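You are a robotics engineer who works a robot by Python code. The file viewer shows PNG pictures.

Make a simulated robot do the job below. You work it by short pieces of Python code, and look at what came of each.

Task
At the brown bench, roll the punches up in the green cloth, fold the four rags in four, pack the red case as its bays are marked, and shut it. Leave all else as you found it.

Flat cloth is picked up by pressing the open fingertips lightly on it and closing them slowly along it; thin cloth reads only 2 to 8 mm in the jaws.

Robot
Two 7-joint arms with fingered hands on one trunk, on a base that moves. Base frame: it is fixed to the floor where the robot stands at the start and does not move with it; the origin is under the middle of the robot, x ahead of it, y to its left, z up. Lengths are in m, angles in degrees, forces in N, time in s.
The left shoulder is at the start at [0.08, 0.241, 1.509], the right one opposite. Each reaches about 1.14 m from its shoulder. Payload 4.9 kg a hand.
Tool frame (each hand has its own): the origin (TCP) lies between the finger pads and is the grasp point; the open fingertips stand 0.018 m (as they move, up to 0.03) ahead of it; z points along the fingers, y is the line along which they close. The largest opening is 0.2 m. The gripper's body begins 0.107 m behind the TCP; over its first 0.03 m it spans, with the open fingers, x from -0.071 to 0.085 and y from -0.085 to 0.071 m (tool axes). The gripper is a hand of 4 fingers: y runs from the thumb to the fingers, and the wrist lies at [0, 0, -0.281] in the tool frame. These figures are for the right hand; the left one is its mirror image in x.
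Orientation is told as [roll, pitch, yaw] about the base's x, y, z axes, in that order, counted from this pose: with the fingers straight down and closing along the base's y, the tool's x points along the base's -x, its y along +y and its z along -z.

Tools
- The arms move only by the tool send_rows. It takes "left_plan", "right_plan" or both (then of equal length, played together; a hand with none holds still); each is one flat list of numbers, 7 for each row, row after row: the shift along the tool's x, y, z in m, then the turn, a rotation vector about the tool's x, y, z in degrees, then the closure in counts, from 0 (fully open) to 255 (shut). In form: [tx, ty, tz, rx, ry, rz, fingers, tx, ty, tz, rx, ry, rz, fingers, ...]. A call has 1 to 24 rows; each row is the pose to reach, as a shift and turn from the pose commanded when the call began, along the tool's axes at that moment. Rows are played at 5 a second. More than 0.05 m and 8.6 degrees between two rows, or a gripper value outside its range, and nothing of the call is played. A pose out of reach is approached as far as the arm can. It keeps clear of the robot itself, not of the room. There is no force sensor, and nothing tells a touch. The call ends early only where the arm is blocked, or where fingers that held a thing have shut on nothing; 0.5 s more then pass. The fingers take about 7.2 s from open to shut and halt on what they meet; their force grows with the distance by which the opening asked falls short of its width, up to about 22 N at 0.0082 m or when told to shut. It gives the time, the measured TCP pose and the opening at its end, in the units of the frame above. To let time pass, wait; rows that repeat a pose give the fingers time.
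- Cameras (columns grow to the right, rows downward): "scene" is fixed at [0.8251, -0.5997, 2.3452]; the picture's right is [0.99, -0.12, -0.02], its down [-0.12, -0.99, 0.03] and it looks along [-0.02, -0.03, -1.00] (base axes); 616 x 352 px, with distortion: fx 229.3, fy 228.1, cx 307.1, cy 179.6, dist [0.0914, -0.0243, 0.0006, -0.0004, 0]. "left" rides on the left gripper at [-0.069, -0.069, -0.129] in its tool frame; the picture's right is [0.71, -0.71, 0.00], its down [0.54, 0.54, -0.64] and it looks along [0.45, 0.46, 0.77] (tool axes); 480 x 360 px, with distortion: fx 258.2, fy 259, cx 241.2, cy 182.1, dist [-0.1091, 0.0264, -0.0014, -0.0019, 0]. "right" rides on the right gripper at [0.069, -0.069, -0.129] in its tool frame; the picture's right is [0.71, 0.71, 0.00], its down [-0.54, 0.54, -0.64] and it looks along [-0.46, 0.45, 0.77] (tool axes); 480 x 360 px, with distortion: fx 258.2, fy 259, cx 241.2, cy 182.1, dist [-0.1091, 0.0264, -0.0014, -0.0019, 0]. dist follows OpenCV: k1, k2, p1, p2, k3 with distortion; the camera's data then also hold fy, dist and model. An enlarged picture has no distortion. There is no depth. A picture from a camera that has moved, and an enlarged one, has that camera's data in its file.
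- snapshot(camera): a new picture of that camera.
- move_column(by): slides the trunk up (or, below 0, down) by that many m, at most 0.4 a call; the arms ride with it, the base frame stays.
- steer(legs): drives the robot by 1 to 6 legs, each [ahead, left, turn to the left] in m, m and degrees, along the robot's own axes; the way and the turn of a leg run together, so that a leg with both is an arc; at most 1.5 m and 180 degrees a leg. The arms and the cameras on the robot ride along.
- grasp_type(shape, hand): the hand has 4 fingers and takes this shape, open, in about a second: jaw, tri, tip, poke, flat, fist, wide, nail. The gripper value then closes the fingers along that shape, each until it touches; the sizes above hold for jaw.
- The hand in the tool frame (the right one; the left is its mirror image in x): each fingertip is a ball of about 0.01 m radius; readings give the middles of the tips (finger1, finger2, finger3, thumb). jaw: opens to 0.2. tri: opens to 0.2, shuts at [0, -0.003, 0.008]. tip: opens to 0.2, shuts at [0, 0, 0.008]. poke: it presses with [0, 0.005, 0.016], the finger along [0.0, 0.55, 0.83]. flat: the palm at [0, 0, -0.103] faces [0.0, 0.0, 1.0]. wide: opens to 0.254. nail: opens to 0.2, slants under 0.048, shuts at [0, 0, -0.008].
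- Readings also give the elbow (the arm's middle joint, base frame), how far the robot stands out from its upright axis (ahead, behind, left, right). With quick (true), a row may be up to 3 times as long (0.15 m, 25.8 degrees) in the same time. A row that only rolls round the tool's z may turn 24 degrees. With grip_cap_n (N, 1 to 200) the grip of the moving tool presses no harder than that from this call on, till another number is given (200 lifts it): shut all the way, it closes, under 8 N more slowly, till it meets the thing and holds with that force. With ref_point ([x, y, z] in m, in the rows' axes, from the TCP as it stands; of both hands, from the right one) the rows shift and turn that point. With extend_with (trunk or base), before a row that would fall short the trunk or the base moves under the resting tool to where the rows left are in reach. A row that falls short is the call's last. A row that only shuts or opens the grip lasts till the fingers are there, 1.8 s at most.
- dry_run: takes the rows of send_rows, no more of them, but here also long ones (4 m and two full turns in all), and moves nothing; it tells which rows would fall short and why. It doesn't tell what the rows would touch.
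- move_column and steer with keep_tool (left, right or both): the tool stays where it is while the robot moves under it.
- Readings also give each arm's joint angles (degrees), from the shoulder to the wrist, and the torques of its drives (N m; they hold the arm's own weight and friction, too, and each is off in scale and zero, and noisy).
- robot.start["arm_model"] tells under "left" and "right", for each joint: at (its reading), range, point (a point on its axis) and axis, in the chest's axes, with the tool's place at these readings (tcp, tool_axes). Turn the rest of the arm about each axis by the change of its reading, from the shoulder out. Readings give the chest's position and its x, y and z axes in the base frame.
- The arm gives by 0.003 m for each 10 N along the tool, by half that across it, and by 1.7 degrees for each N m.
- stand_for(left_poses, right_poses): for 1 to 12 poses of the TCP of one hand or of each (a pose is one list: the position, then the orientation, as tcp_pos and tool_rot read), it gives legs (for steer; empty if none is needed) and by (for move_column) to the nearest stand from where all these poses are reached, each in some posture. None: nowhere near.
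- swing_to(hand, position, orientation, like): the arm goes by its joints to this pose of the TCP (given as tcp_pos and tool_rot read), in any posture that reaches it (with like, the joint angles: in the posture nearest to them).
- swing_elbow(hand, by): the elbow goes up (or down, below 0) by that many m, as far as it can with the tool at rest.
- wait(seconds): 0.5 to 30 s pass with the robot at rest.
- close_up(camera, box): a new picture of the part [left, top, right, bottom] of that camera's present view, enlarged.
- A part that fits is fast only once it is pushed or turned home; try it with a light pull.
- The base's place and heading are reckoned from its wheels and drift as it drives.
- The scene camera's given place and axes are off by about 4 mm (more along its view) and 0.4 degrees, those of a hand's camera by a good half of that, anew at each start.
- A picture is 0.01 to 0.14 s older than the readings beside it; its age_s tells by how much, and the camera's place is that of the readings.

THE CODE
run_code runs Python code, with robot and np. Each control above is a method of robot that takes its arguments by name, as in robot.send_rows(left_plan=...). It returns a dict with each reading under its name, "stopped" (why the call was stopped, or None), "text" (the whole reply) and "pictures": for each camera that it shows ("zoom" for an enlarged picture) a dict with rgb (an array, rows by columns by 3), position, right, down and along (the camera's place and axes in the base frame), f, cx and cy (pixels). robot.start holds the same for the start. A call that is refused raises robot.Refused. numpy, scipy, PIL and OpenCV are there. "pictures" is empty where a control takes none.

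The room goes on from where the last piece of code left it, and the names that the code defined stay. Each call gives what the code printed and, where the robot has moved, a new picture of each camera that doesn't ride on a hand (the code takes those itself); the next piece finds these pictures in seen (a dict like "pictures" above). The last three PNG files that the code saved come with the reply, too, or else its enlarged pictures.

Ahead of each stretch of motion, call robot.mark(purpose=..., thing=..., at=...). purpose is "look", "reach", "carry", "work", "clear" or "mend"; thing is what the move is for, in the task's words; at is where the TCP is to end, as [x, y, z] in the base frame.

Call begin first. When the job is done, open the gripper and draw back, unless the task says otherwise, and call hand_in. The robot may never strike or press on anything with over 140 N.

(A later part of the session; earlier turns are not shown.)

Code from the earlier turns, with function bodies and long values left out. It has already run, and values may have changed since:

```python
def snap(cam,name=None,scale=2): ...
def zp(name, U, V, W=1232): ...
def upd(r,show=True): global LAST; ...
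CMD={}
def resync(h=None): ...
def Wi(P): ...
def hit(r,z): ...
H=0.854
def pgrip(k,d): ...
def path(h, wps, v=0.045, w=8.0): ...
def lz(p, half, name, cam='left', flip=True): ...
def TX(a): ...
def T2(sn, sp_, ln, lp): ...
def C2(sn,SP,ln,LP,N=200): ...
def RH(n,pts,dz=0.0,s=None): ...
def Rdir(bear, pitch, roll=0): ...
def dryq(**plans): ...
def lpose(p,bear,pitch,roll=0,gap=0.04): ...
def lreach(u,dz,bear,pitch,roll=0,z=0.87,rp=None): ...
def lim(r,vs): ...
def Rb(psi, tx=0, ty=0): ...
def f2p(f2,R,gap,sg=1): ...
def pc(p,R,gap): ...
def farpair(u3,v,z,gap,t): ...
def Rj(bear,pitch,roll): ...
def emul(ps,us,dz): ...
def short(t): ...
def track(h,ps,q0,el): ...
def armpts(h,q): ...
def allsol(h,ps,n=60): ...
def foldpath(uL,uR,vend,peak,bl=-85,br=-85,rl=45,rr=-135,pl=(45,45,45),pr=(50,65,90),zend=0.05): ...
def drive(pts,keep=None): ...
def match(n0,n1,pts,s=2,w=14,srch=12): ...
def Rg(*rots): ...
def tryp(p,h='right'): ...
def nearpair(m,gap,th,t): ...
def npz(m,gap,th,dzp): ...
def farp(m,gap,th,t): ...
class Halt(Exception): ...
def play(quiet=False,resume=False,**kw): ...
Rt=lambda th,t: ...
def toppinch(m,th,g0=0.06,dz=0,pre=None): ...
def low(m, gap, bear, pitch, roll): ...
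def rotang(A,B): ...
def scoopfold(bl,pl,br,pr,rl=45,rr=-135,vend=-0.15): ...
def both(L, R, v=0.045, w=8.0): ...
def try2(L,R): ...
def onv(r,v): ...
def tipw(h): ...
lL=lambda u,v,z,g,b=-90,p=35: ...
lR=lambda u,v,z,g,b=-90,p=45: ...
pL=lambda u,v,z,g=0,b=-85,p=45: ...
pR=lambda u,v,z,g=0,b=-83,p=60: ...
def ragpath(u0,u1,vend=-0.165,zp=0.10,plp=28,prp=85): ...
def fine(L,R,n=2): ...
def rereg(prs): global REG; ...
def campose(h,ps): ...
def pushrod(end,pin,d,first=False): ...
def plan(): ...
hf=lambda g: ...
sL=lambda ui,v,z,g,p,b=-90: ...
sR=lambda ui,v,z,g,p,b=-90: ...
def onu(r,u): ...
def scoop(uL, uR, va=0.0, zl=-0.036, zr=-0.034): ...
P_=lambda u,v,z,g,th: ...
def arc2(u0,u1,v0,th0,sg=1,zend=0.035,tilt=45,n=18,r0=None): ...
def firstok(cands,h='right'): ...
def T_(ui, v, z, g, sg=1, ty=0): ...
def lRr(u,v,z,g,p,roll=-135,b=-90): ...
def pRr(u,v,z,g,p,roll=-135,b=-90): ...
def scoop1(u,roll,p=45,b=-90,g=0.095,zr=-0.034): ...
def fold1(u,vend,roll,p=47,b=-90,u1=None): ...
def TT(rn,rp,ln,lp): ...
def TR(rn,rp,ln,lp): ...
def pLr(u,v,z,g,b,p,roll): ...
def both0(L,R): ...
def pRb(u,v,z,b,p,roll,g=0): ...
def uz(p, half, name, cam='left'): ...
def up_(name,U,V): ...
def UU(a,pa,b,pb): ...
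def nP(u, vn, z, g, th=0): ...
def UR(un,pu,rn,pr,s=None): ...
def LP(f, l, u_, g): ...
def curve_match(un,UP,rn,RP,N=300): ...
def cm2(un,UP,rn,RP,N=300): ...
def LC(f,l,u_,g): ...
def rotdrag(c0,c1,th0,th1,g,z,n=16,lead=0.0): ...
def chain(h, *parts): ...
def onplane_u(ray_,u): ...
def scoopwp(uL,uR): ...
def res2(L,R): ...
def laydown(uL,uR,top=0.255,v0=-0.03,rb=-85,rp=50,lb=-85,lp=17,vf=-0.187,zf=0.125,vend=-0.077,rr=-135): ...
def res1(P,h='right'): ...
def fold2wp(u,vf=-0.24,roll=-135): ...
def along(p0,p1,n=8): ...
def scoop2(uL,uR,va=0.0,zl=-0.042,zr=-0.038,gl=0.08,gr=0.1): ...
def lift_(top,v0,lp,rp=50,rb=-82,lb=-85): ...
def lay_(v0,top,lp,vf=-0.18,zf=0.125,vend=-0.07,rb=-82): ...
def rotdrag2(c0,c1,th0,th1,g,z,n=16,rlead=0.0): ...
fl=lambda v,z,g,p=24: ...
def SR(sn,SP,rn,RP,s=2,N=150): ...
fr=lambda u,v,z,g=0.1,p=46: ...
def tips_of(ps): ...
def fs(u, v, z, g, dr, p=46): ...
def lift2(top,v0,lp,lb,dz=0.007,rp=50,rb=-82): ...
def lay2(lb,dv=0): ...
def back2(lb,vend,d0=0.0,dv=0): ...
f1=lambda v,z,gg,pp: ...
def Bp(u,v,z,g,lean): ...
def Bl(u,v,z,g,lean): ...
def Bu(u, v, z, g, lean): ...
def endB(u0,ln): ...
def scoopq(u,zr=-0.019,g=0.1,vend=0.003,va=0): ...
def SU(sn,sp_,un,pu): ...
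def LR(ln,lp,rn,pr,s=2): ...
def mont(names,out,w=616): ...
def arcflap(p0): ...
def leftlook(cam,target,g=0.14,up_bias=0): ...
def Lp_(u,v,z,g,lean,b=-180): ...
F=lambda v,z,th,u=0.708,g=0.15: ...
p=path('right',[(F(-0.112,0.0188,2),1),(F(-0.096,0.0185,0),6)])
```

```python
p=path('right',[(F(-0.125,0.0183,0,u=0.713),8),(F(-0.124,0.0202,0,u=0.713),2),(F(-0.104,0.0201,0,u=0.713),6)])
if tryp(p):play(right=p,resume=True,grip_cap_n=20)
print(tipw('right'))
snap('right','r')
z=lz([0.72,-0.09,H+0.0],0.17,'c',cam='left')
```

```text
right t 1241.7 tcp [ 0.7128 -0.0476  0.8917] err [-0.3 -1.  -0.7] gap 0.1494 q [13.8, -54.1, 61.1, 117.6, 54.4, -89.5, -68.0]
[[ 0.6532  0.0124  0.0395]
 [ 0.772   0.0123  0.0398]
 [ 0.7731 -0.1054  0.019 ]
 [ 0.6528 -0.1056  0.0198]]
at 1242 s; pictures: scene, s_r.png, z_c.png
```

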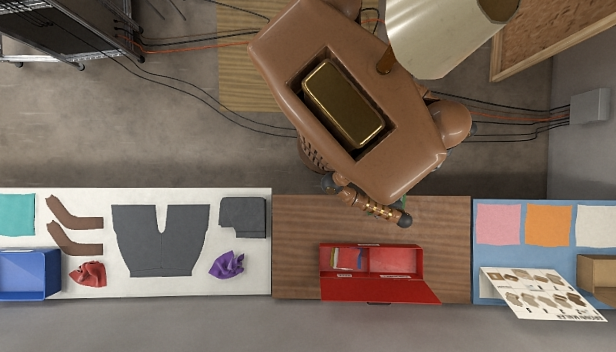

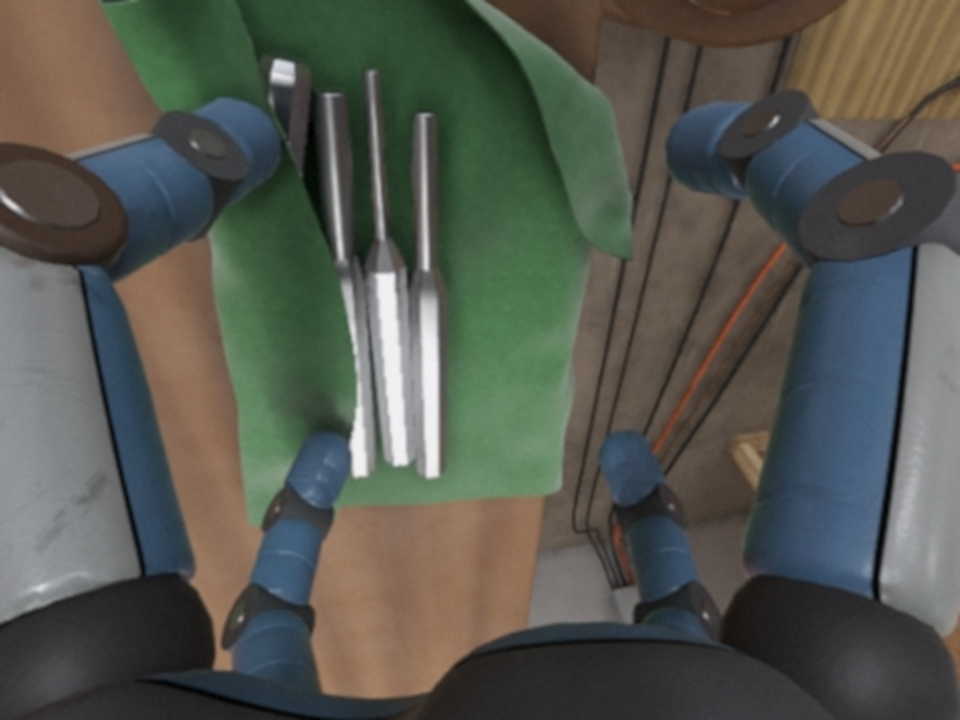

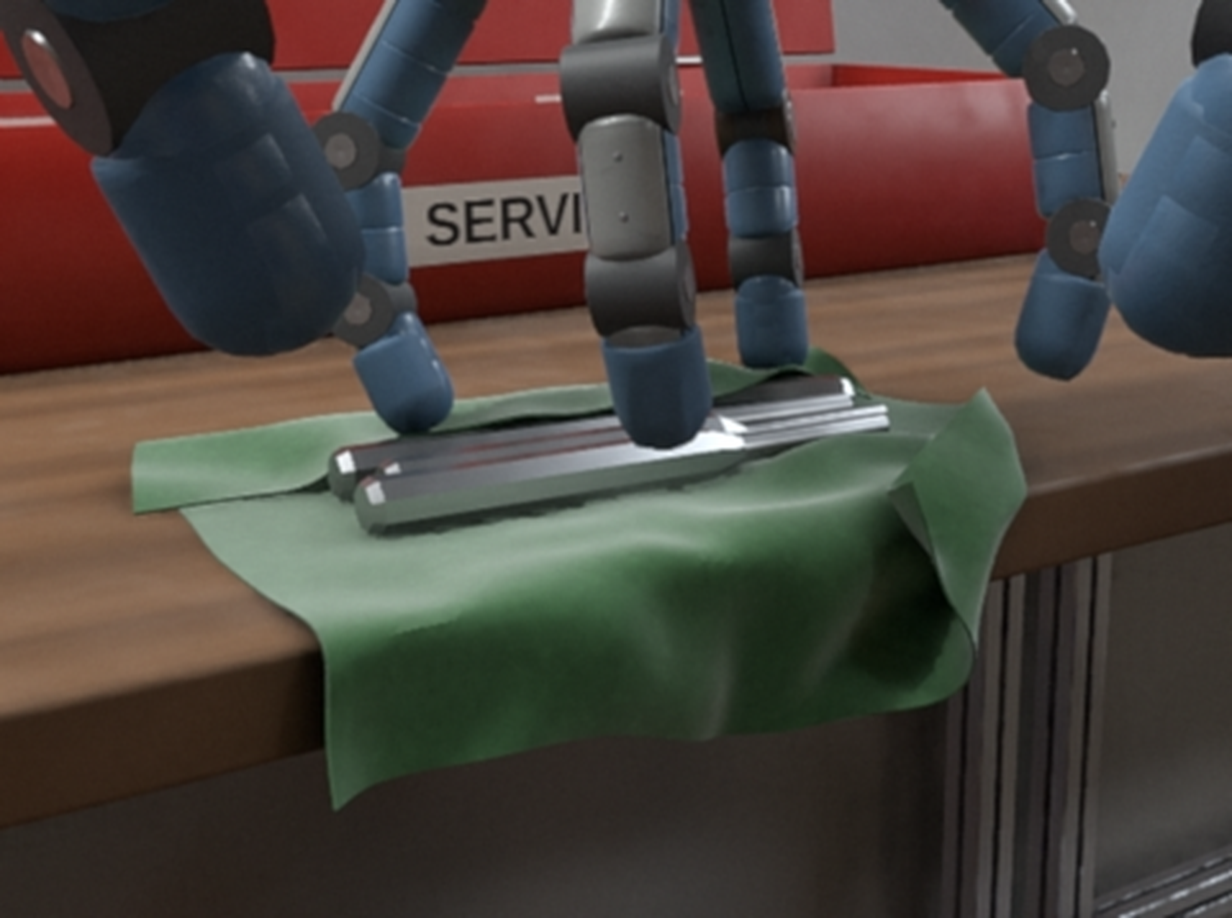

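```python
print('rods');o=RH('r',[(431,474,0.008),(429,300,0.008),(424,116,0.008),(399,462,0.008),(386,275,0.008),(372,73,0.008),(361,473,0.008),(352,290,0.008),(330,96,0.008),(285,68,0.008),(293,170,0.008)],0,2)
print('far fold');o=RH('r',[(105,5,0.012),(212,260,0.01),(235,380,0.01),(247,500,0.01)],0,2)
print('inner edge');o=RH('r',[(235,5,0.008),(300,175,0.016),(340,285,0.018),(357,390,0.015),(335,505,0.003)],0,2)
zr_=lz([0.70,-0.1,H+0.01],0.08,'b',cam='right',flip=False)
z=lz([0.79,-0.1,H+0.01],0.05,'c',cam='left')
```

```text
rods
(431, 474, 0.008) [ 0.8105 -0.0671]
(429, 300, 0.008) [ 0.7136 -0.0613]
(424, 116, 0.008) [ 0.6515 -0.0587]
(399, 462, 0.008) [ 0.7987 -0.081 ]
(386, 275, 0.008) [ 0.702  -0.0751]
(372, 73, 0.008) [ 0.6395 -0.072 ]
(361, 473, 0.008) [ 0.803  -0.0991]
(352, 290, 0.008) [ 0.7065 -0.0873]
(330, 96, 0.008) [ 0.6447 -0.0841]
(285, 68, 0.008) [ 0.6369 -0.0946]
(293, 170, 0.008) [ 0.6642 -0.0981]
far fold
(105, 5, 0.012) [ 0.6198 -0.1326]
(212, 260, 0.01) [ 0.6893 -0.1287]
(235, 380, 0.01) [ 0.7385 -0.136 ]
(247, 500, 0.01) [ 0.8099 -0.1529]
inner edge
(235, 5, 0.008) [ 0.6218 -0.1037]
(300, 175, 0.016) [ 0.6631 -0.095 ]
(340, 285, 0.018) [ 0.6983 -0.0896]
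(357, 390, 0.015) [ 0.7459 -0.0916]
(335, 505, 0.003) [ 0.8314 -0.1166]
at 1242 s; pictures: z_b.png, z_c.png
```

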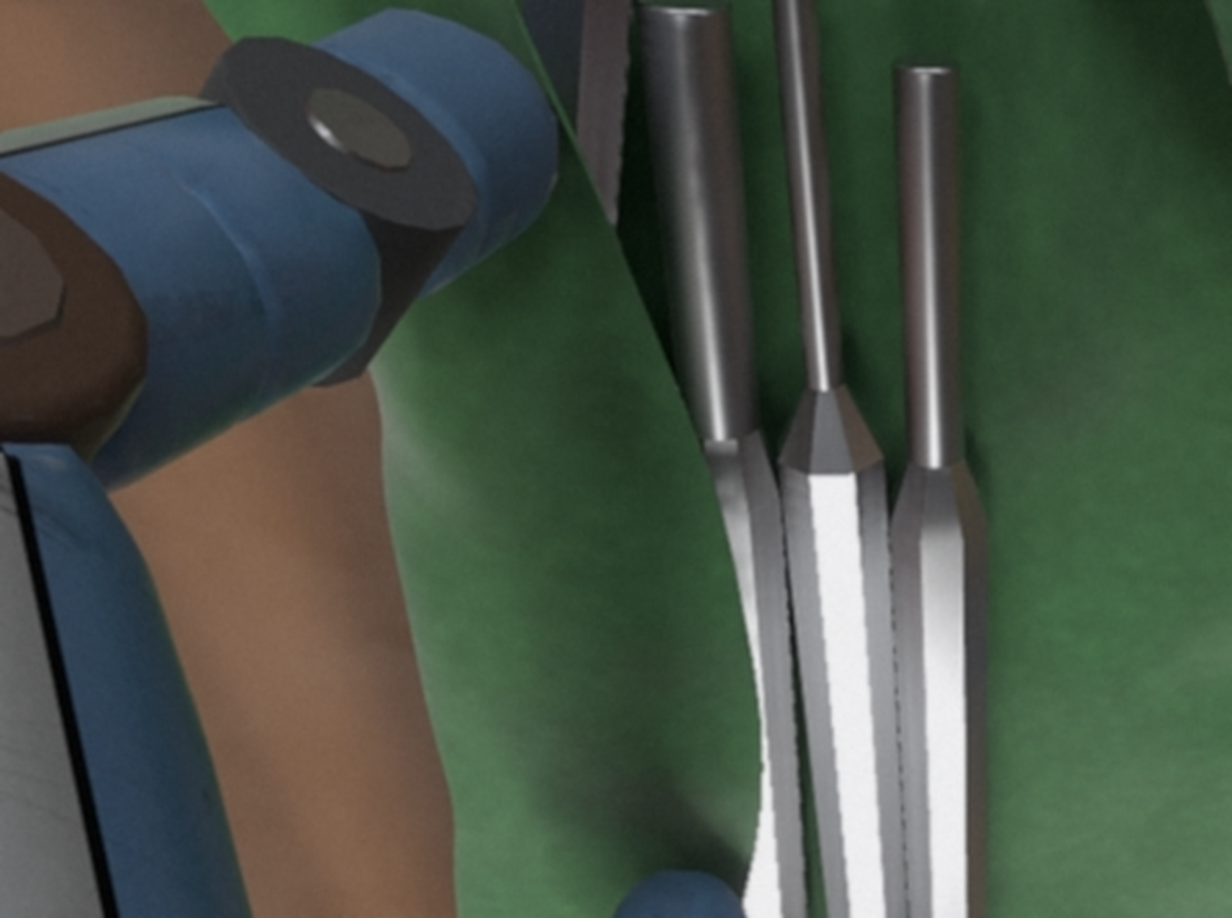

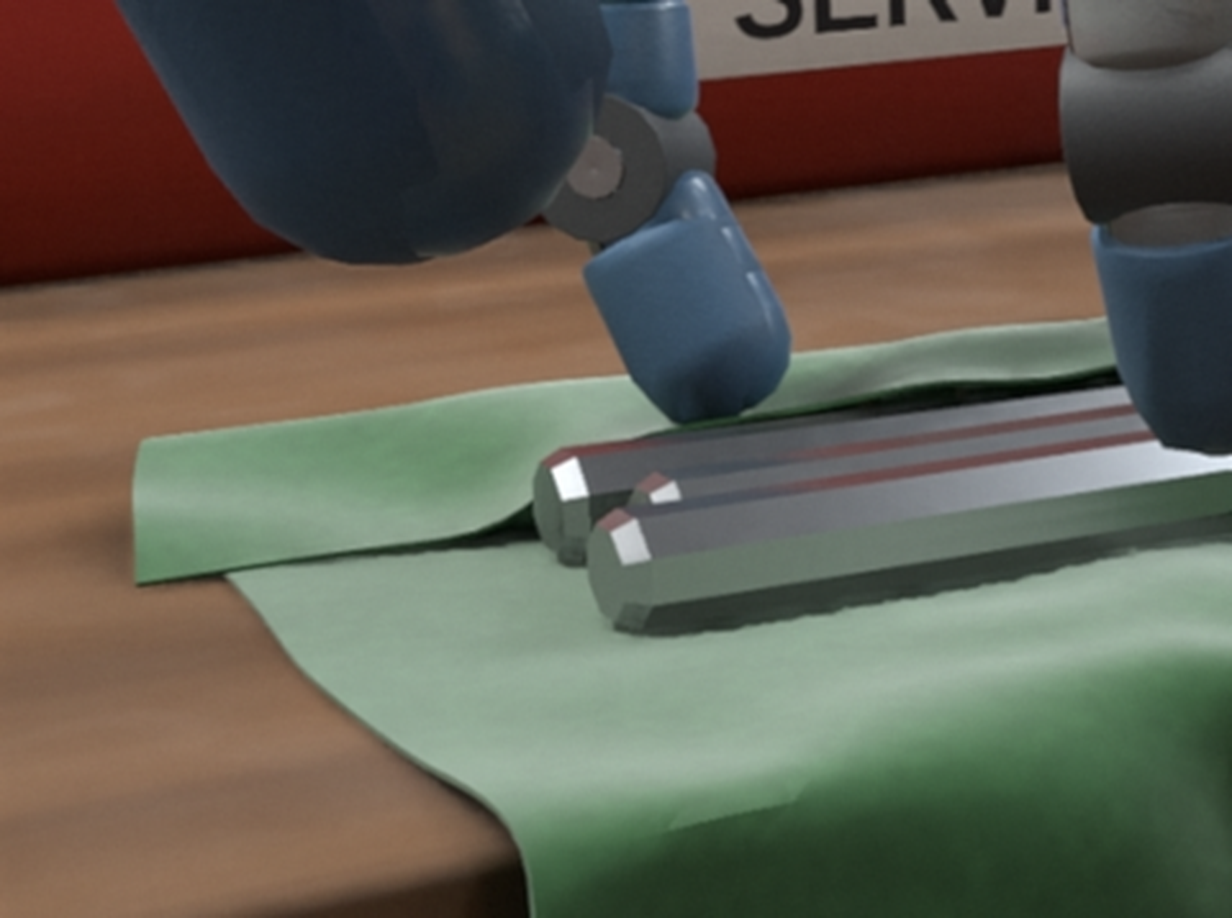

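```python
u0=0.713
p=path('right',[(F(-0.107,0.032,0,u=u0),2),(F(-0.128,0.028,-5,u=u0),2),(F(-0.129,0.006,-5,u=u0),4),(F(-0.163,0.006,-1,u=u0+0.004),9)])
if tryp(p):play(right=p,resume=True,grip_cap_n=20)
print(tipw('right'))
snap('right','r')
z=lz([0.72,-0.09,H+0.0],0.17,'c',cam='left')
```

```text
right t 1245.7 tcp [ 0.7182 -0.1053  0.8793] err [0.2 0.2 1. ] gap 0.1506 q [8.4, -53.5, 66.8, 108.9, 56.7, -87.7, -71.7]
[[ 0.6598 -0.0442  0.0264]
 [ 0.7786 -0.0467  0.0274]
 [ 0.7788 -0.1657  0.0076]
 [ 0.6571 -0.1622  0.0074]]
at 1246 s; pictures: scene, s_r.png, z_c.png
```

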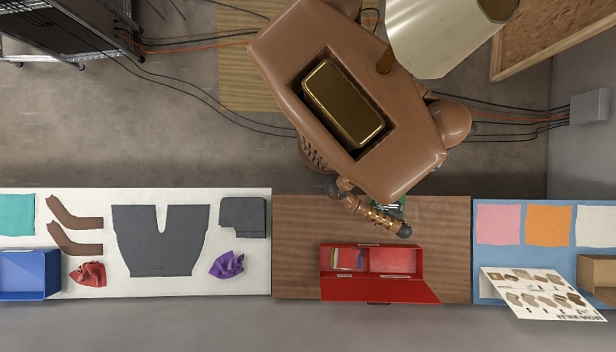

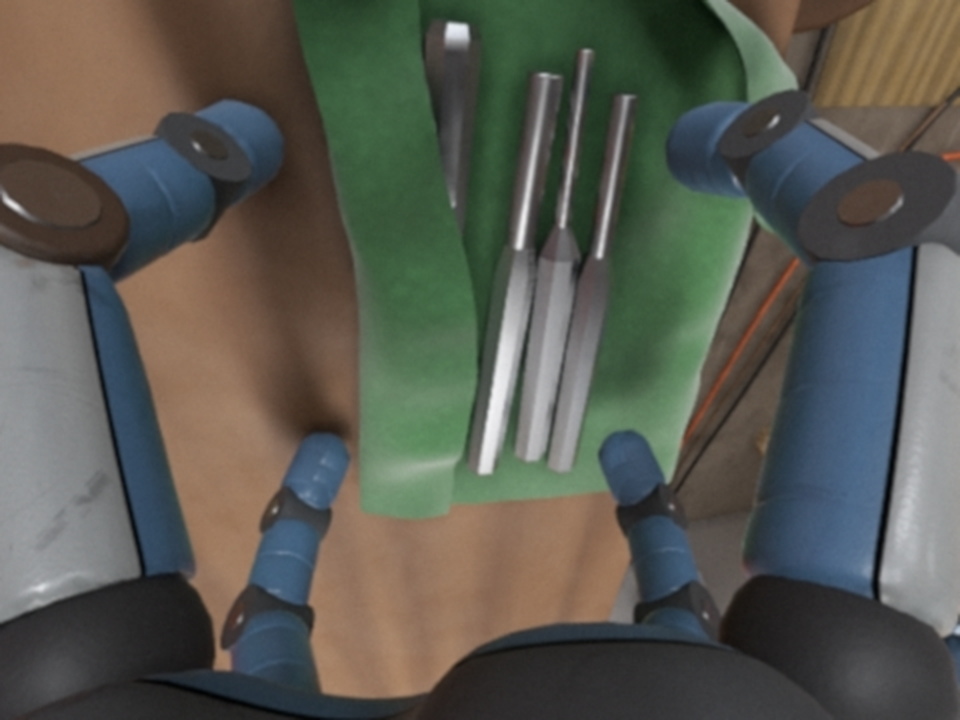

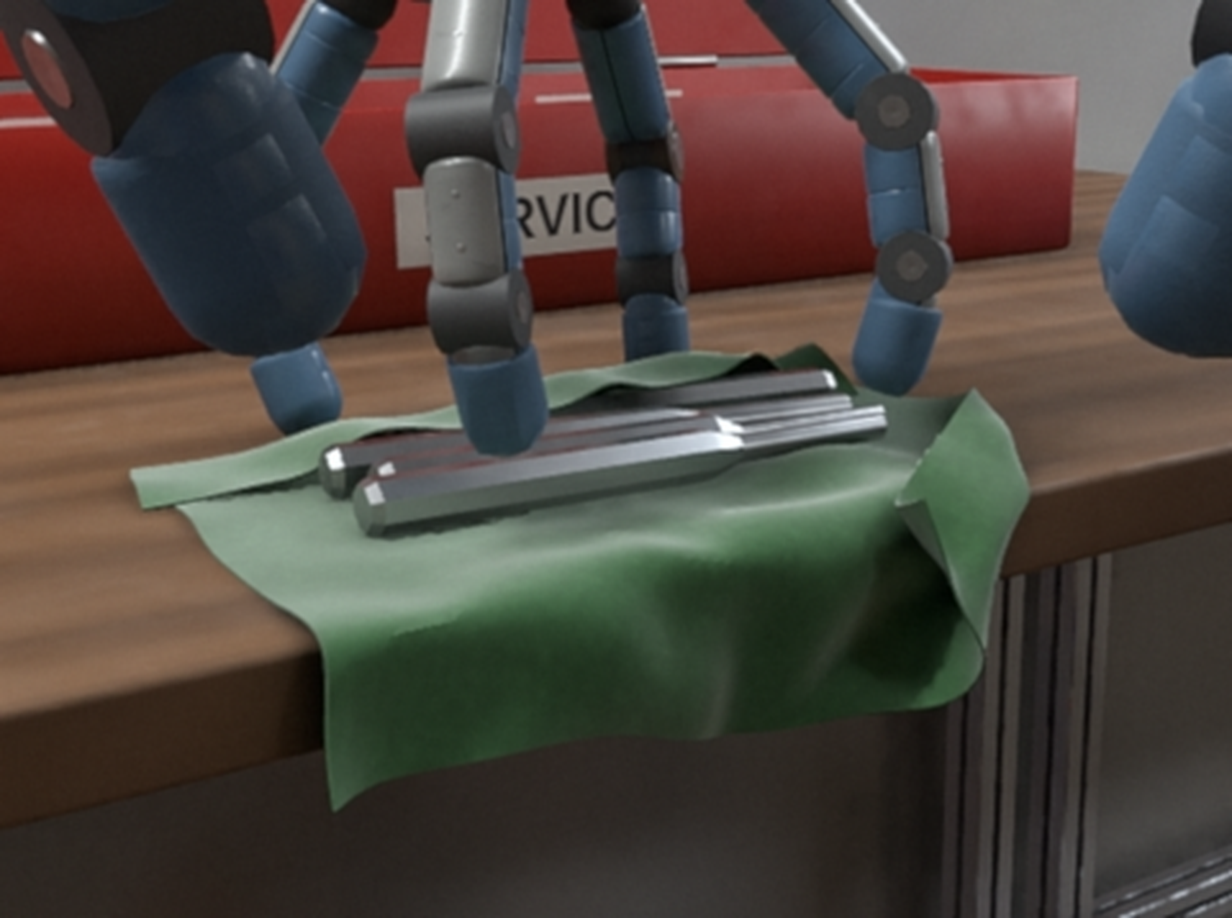

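```python
print('far fold');o=RH('r',[(320,110,0.01),(352,260,0.01),(360,400,0.01),(362,505,0.01)],0,2)
print('rods');o=RH('r',[(452,30,0.008),(452,190,0.008),(483,468,0.008),(560,465,0.008),(624,97,0.008)],0,2)
c0=(0.732,-0.0715)
p=path('right',[(F(-0.158,0.034,-1,u=0.72),2),(P_(c0[0],c0[1],0.03,0.125,-4),4),(P_(c0[0],c0[1],0.005,0.125,-4),4)])+rotdrag2(c0,(0.735,-0.107),-4,0,0.125,0.005,n=9)
if tryp(p):play(right=p,resume=True,grip_cap_n=20)
print(tipw('right'))
snap('right','r')
z=lz([0.72,-0.09,H+0.0],0.17,'c',cam='left')
```

```text
far fold
(320, 110, 0.01) [ 0.6495 -0.1421]
(352, 260, 0.01) [ 0.6924 -0.1414]
(360, 400, 0.01) [ 0.7493 -0.1488]
(362, 505, 0.01) [ 0.8134 -0.1594]
rods
(452, 30, 0.008) [ 0.6338 -0.1076]
(452, 190, 0.008) [ 0.6745 -0.1099]
(483, 468, 0.008) [ 0.8018 -0.1035]
(560, 465, 0.008) [ 0.8082 -0.0673]
(624, 97, 0.008) [ 0.6515 -0.0608]
right t 1250.0 tcp [ 0.7358 -0.1081  0.8689] err [ 0.7 -1.2  1.9] gap 0.111 q [9.5, -53.0, 61.9, 113.6, 44.9, -83.6, -66.7]
[[ 0.6921 -0.0625  0.0083]
 [ 0.7784 -0.0647  0.0077]
 [ 0.7888 -0.1597  0.0077]
 [ 0.691  -0.1529  0.0069]]
at 1251 s; pictures: scene, s_r.png, z_c.png
```

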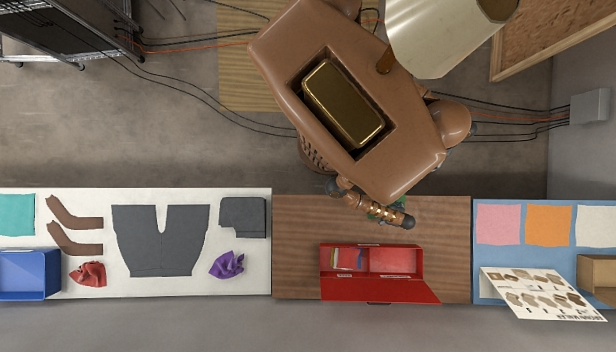

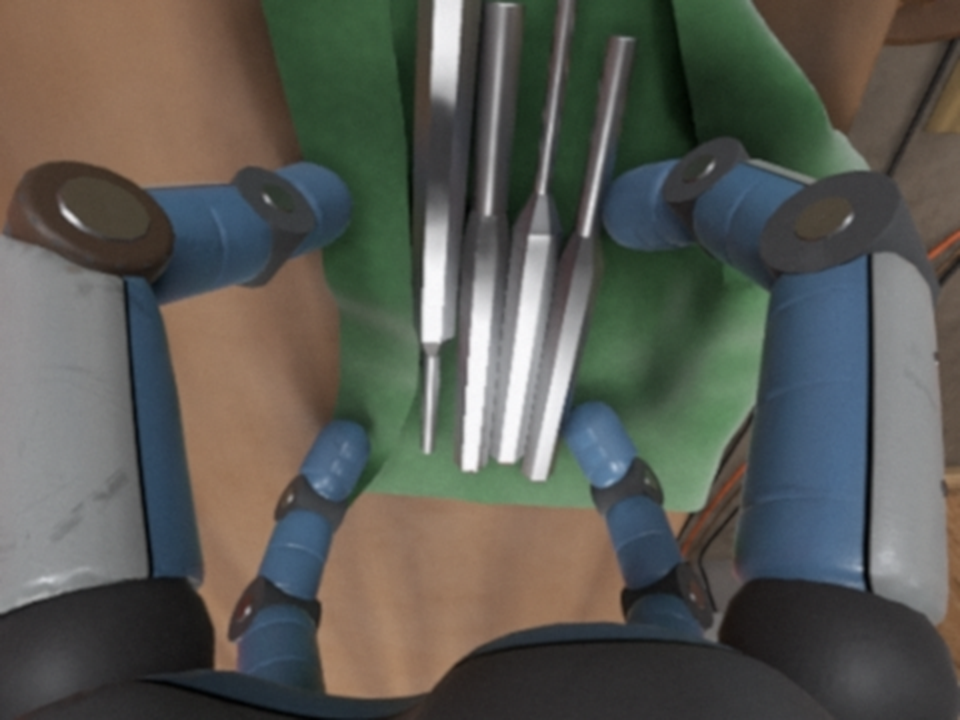

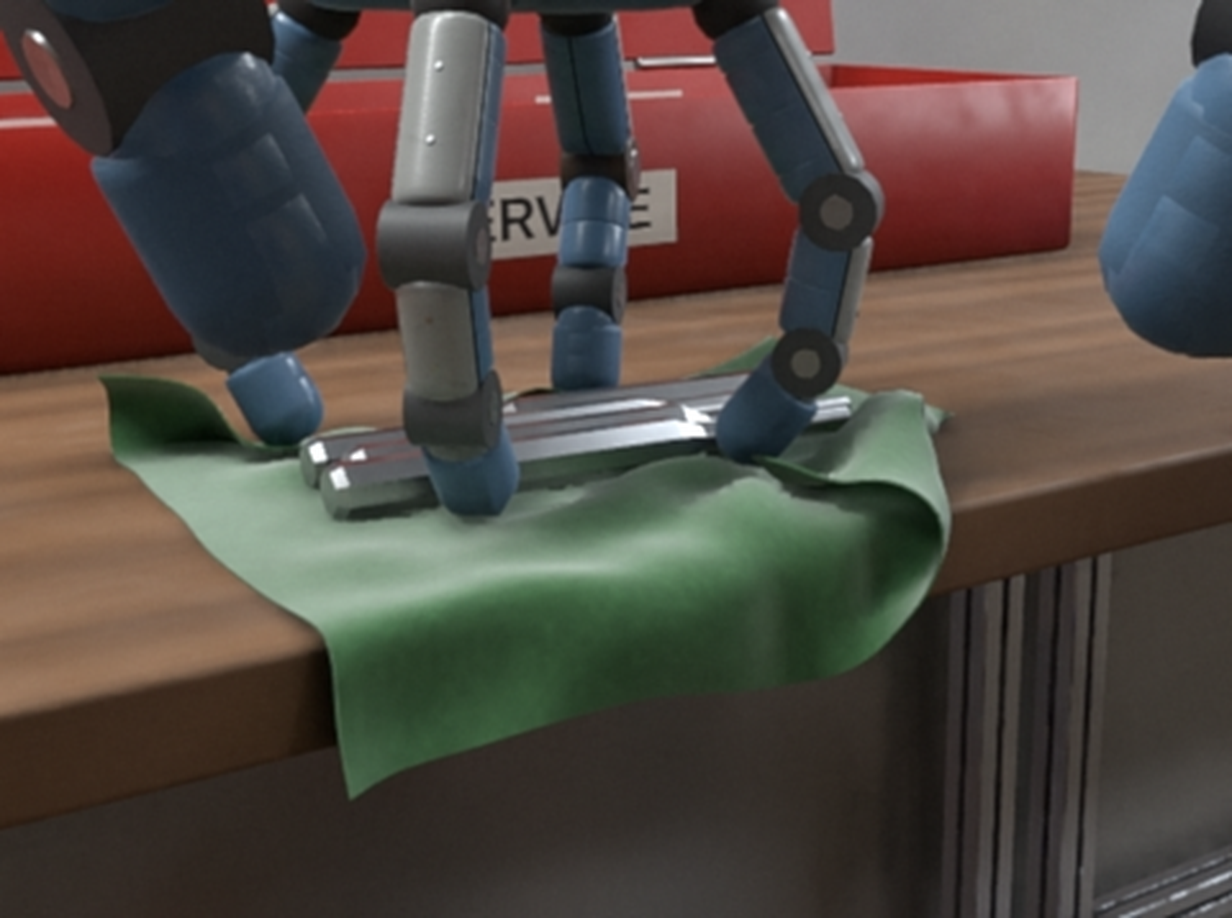

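```python
robot.mark(purpose='mend',thing='green cloth: lay the inner flap out flat',at=list(farp([0.737,-0.2,H+0.03],0.125,0,12)[0]))
F2=lambda v,z,t=12,g=0.125:farp([0.737,v,H+z],g,0,t)
p=path('right',[(F2(-0.160,0.006,8),3),(F2(-0.19,0.0062),7),(F2(-0.205,0.012),2),(F2(-0.205,0.05,14,0.1),3)])
if tryp(p):play(right=p,resume=True,grip_cap_n=20)
snap('right','r')
z=lz([0.72,-0.12,H+0.0],0.17,'c',cam='left')
z=lz([0.70,-0.12,H],0.2,'a',cam='scene')
```

```text
right t 1254.3 tcp [ 0.7374 -0.1672  0.9206] err [ 0.3 -1.1 -1.3] gap 0.0981 q [-1.8, -55.7, 78.1, 100.0, 66.0, -93.1, -76.2]
at 1254 s; pictures: scene, s_r.png, z_c.png, z_a.png
```

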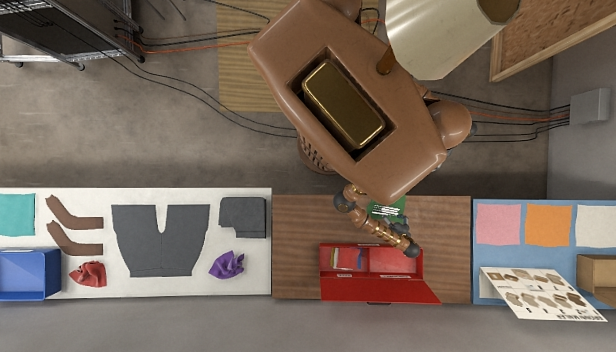

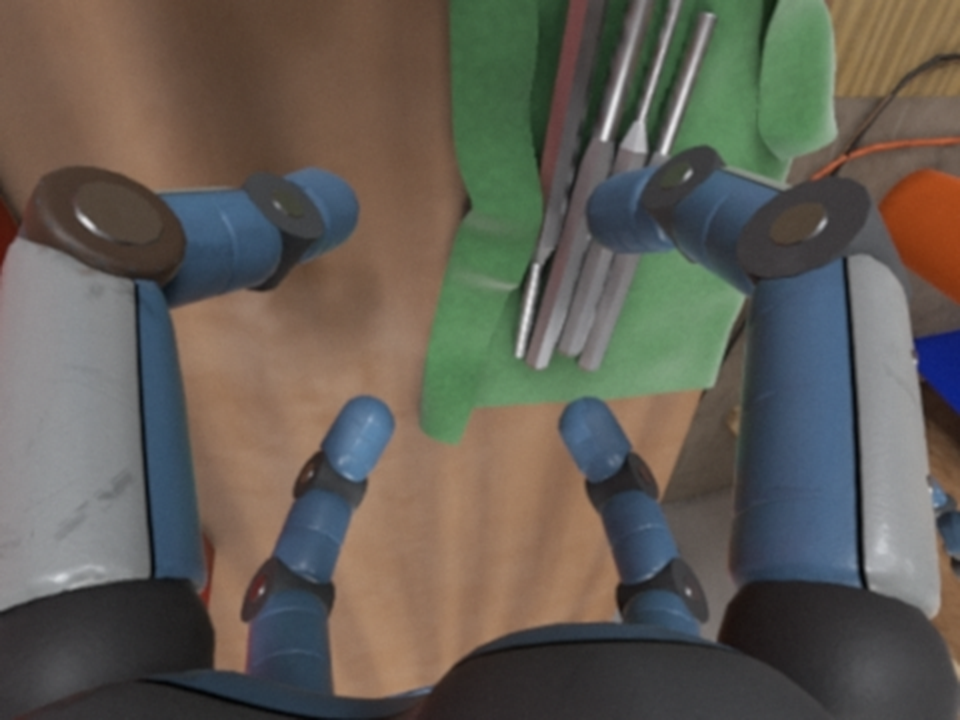

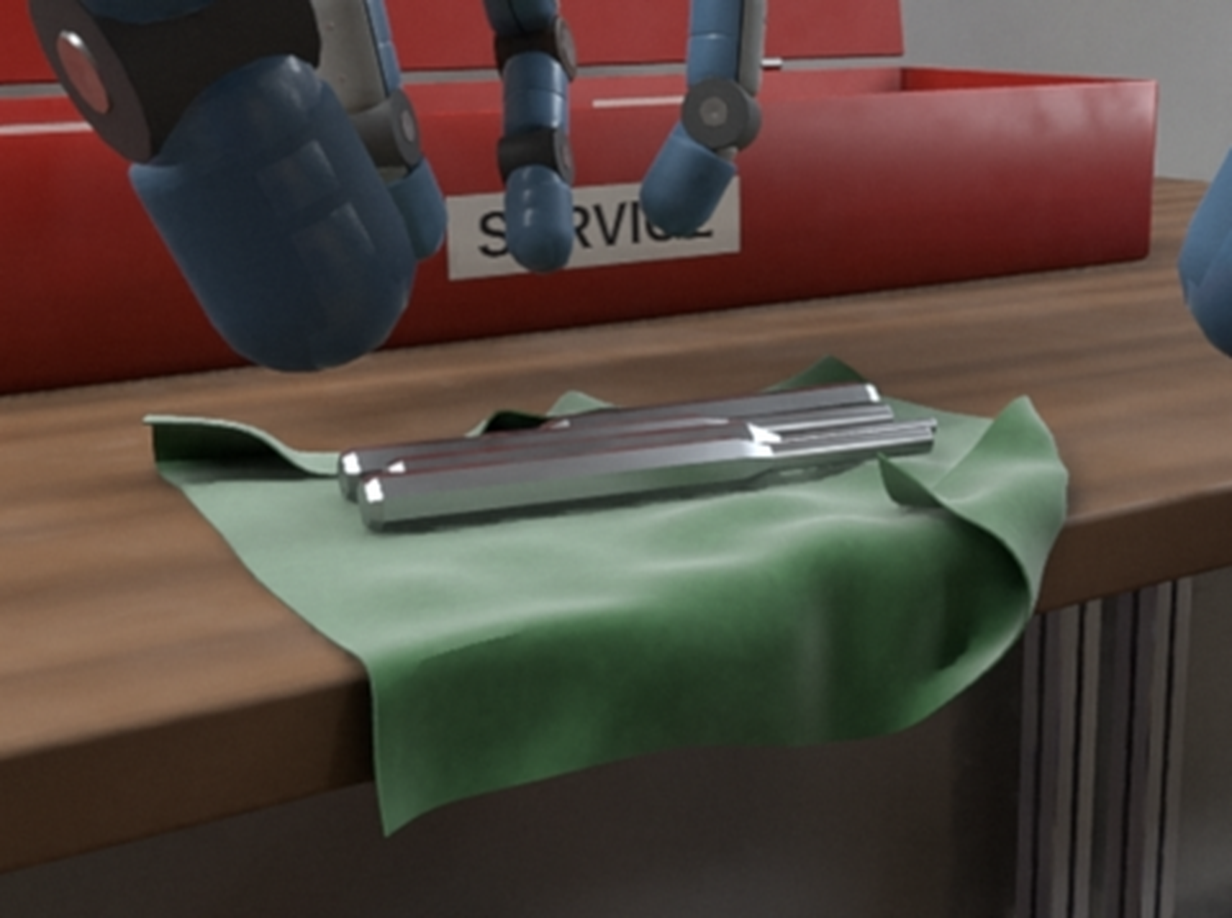

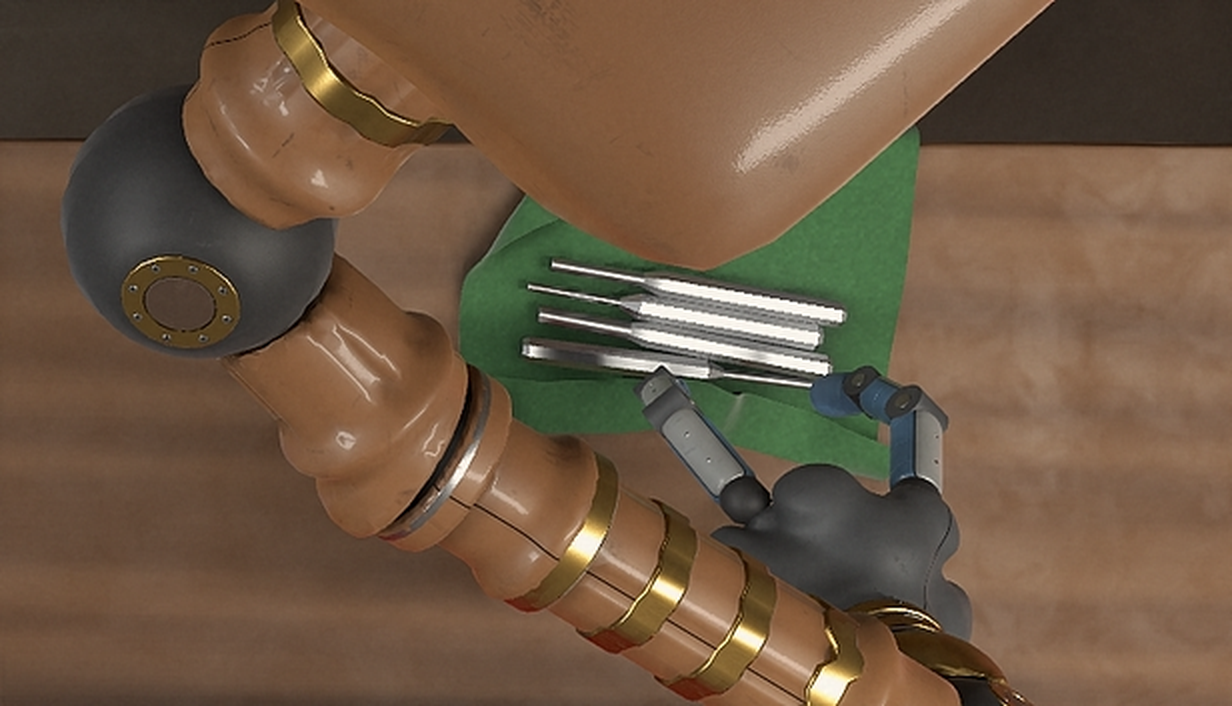

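```python
zr_=lz([0.745,-0.145,H+0.005],0.06,'b',cam='right',flip=False)
z=lz([0.745,-0.145,H+0.01],0.05,'c',cam='left')
print('fold');o=RH('r',[(452,100,0.004),(468,205,0.008),(450,275,0.006),(425,380,0.004)],0,2)
print('edge');o=RH('r',[(533,100,0.003),(541,215,0.01),(517,288,0.012),(490,360,0.003)],0,2)
print('far rod');o=RH('r',[(585,20,0.008),(548,245,0.008),(520,355,0.008),(540,362,0.008),(590,365,0.008),(707,15,0.008)],0,2)
```

```text
fold
(452, 100, 0.004) [ 0.6793 -0.1617]
(468, 205, 0.008) [ 0.7163 -0.1576]
(450, 275, 0.006) [ 0.7467 -0.1653]
(425, 380, 0.004) [ 0.8035 -0.1795]
edge
(533, 100, 0.003) [ 0.6809 -0.1319]
(541, 215, 0.01) [ 0.7224 -0.1286]
(517, 288, 0.012) [ 0.7535 -0.1378]
(490, 360, 0.003) [ 0.7983 -0.1469]
far rod
(585, 20, 0.008) [ 0.655  -0.1168]
(548, 245, 0.008) [ 0.737  -0.1237]
(520, 355, 0.008) [ 0.7939 -0.1333]
(540, 362, 0.008) [ 0.8004 -0.1226]
(590, 365, 0.008) [ 0.8079 -0.0947]
(707, 15, 0.008) [ 0.6528 -0.0702]
at 1254 s; pictures: z_b.png, z_c.png
```

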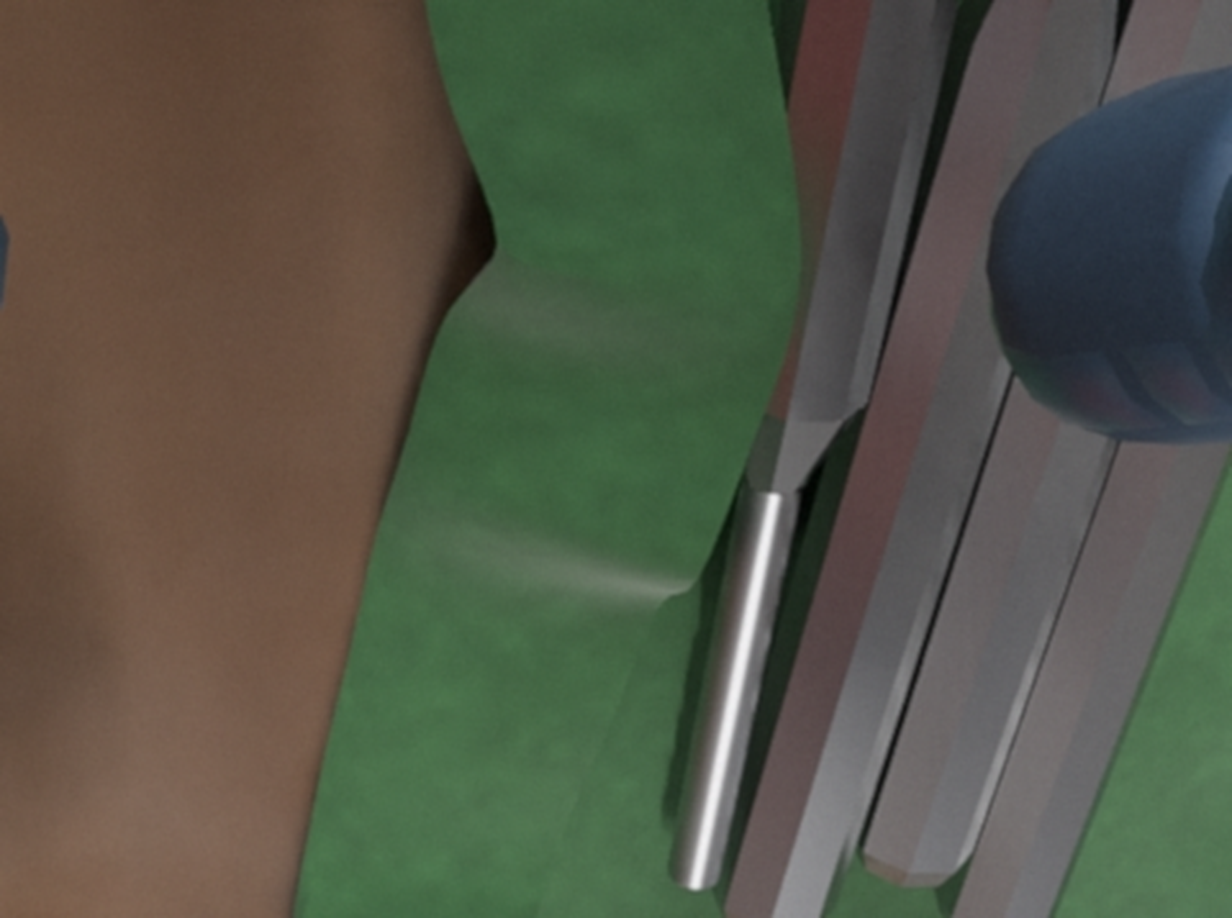

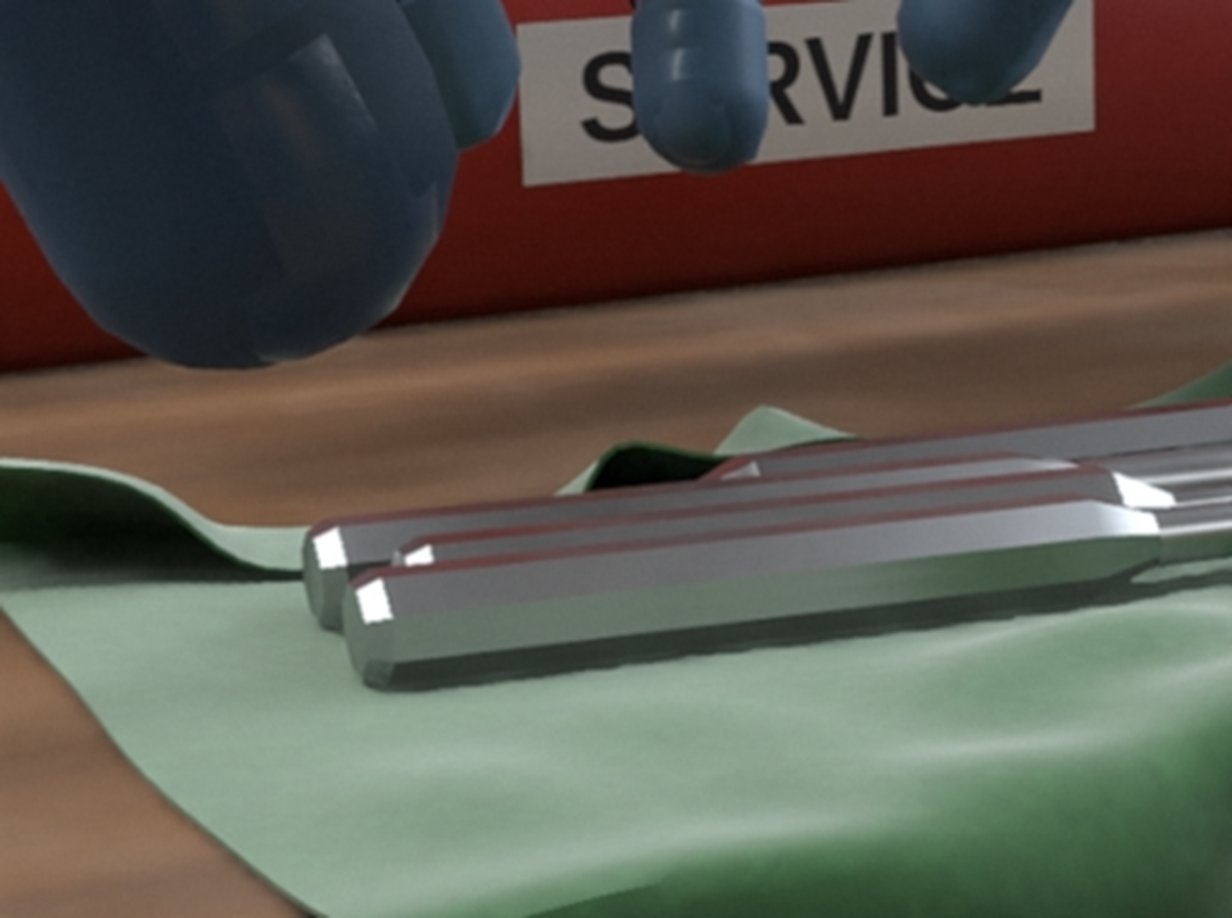

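```python
robot.mark(purpose='reach',thing='green cloth, edge of the inner flap',at=list(P_(0.745,-0.146,0.01,0.04,-55)[0]))
play(right=firstok([[P_(0.745,-0.135,0.065,0.1,-55)]]))
r=upd(robot.grasp_type(shape='tip',hand='right'));resync()
print(r['right_fingertips'],r['right_finger_gap'],CMD['right'][2]);print(tipw('right'))
p=path('right',[(P_(0.745,-0.140,0.05,0.12,-55),14),(P_(0.745,-0.146,0.035,0.042,-55),14)])
r=play(right=p,grip_cap_n=12)
print(r['right_fingertips']);print(tipw('right'))
snap('right','r')
z=lz([0.745,-0.145,H+0.01],0.12,'c',cam='left')
```

```text
cand 0 8
right t 1256.4 tcp [ 0.7453 -0.136   0.9261] err [ 0.2 -1.  -0.9] gap 0.0993 q [10.1, -44.8, 74.6, 115.4, 43.4, -97.6, -19.0]
[[0.1389, 0.0001, -0.0074], [-0.0007, 0.1092, 0.0083], [-0.1427, -0.0005, -0.0102], [-0.0001, -0.1089, 0.0093]] 0.1941 127.5
[[ 0.7696  0.0006  0.0798]
 [ 0.8525 -0.1559  0.0639]
 [ 0.7197 -0.2765  0.0822]
 [ 0.6379 -0.1171  0.0629]]
right t 1264.3 tcp [ 0.7448 -0.1453  0.8973] err [-0.1  0.7  0.3] gap 0.0441 q [9.6, -44.2, 73.5, 111.4, 42.1, -94.3, -20.8]
[[0.1395, -0.0004, -0.008], [-0.0004, 0.0294, 0.0063], [-0.1424, -0.0002, -0.0102], [0.0004, -0.028, 0.007]]
[[ 0.7689 -0.0079  0.0515]
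 [ 0.7737 -0.1508  0.037 ]
 [ 0.7197 -0.2855  0.0533]
 [ 0.7173 -0.14    0.0363]]
at 1264 s; pictures: scene, s_r.png, z_c.png
```

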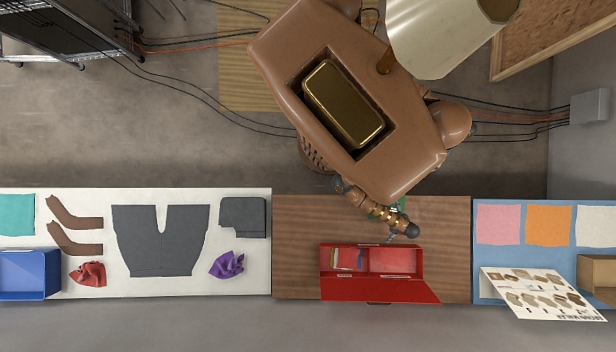

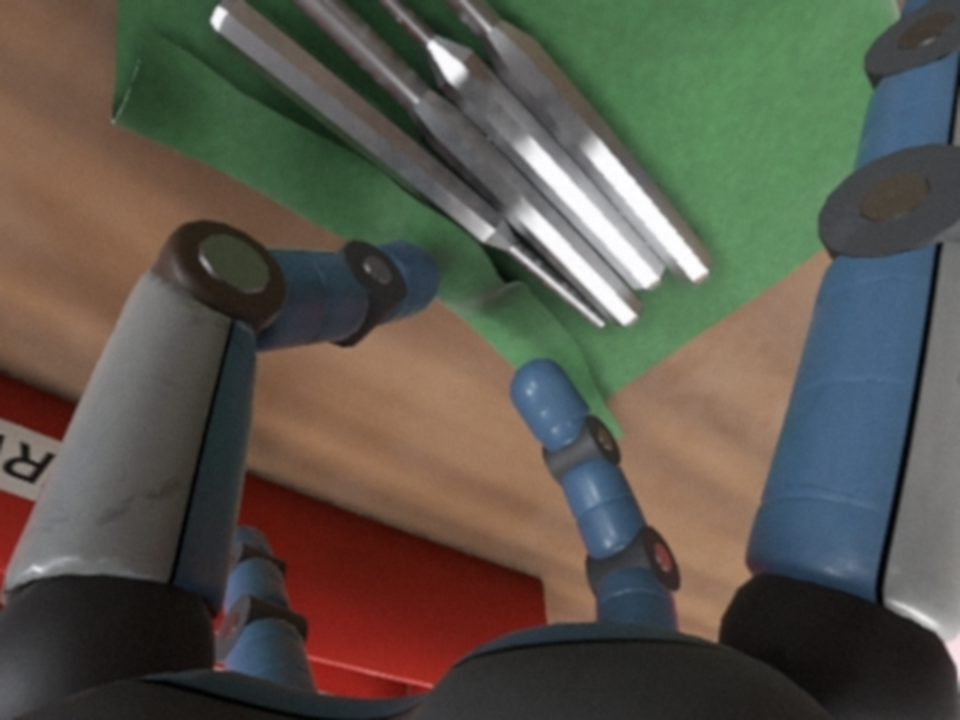

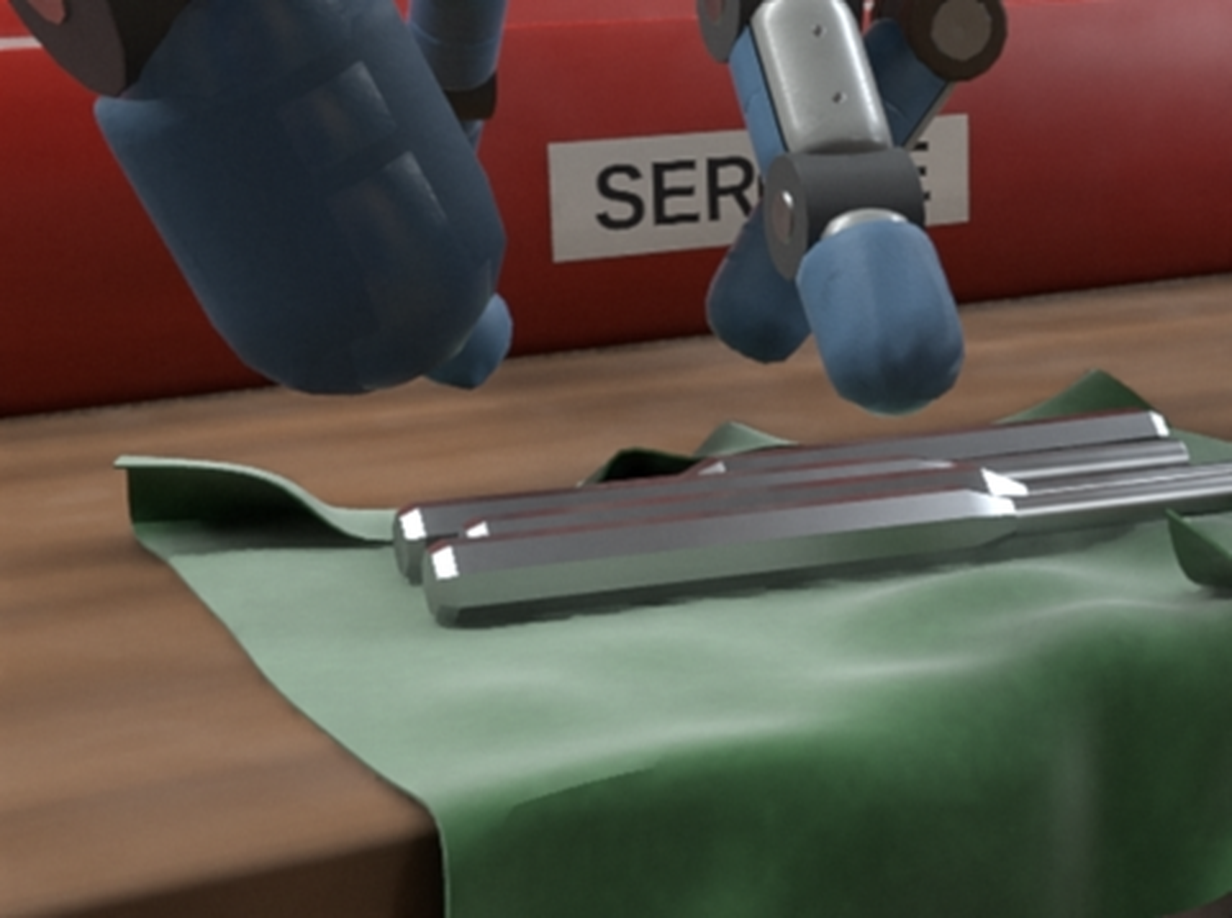

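```python
uh,vh=0.745,-0.148
p=path('right',[(P_(uh,vh,0.014,0.042,-55),3),(P_(uh,vh,0.0078,0.042,-55),3)])
r=play(right=p,grip_cap_n=12,resume=True);print(tipw('right'))
p=path('right',[(P_(uh,vh,0.0078,0.0,-55),10),(P_(uh,vh,0.0078,0.0,-55),2),(P_(uh,vh+0.003,0.03,0.0,-55),5)])
r=play(right=p,grip_cap_n=12,resume=True);print(tipw('right'))
snap('right','r')
z=lz([0.735,-0.125,H+0.01],0.15,'c',cam='left')
```

```text
right t 1265.8 tcp [ 0.7449 -0.1471  0.8703] err [0.  0.9 0.5] gap 0.0426 q [9.6, -43.3, 71.9, 108.2, 40.8, -91.3, -21.9]
[[ 0.771  -0.0038  0.0291]
 [ 0.7747 -0.1528  0.0086]
 [ 0.7195 -0.2906  0.0282]
 [ 0.7143 -0.1415  0.0088]]
STOPPED: stopped in row 17 (right hand): the held thing left the tool; the commanded pose is now the measured one
stopped in row 17 (right hand): the held thing left the tool; the commanded pose is now the measured one
right t 1273.5 tcp [ 0.7446 -0.145   0.8916] err [-0.4  0.  -0.4] gap 0.0 q [9.7, -44.0, 73.0, 110.8, 41.8, -93.6, -21.0]
[[ 0.7677 -0.016   0.0407]
 [ 0.7522 -0.1472  0.0299]
 [ 0.7219 -0.2749  0.0393]
 [ 0.7364 -0.1435  0.0293]]
at 1274 s; pictures: scene, s_r.png, z_c.png
```

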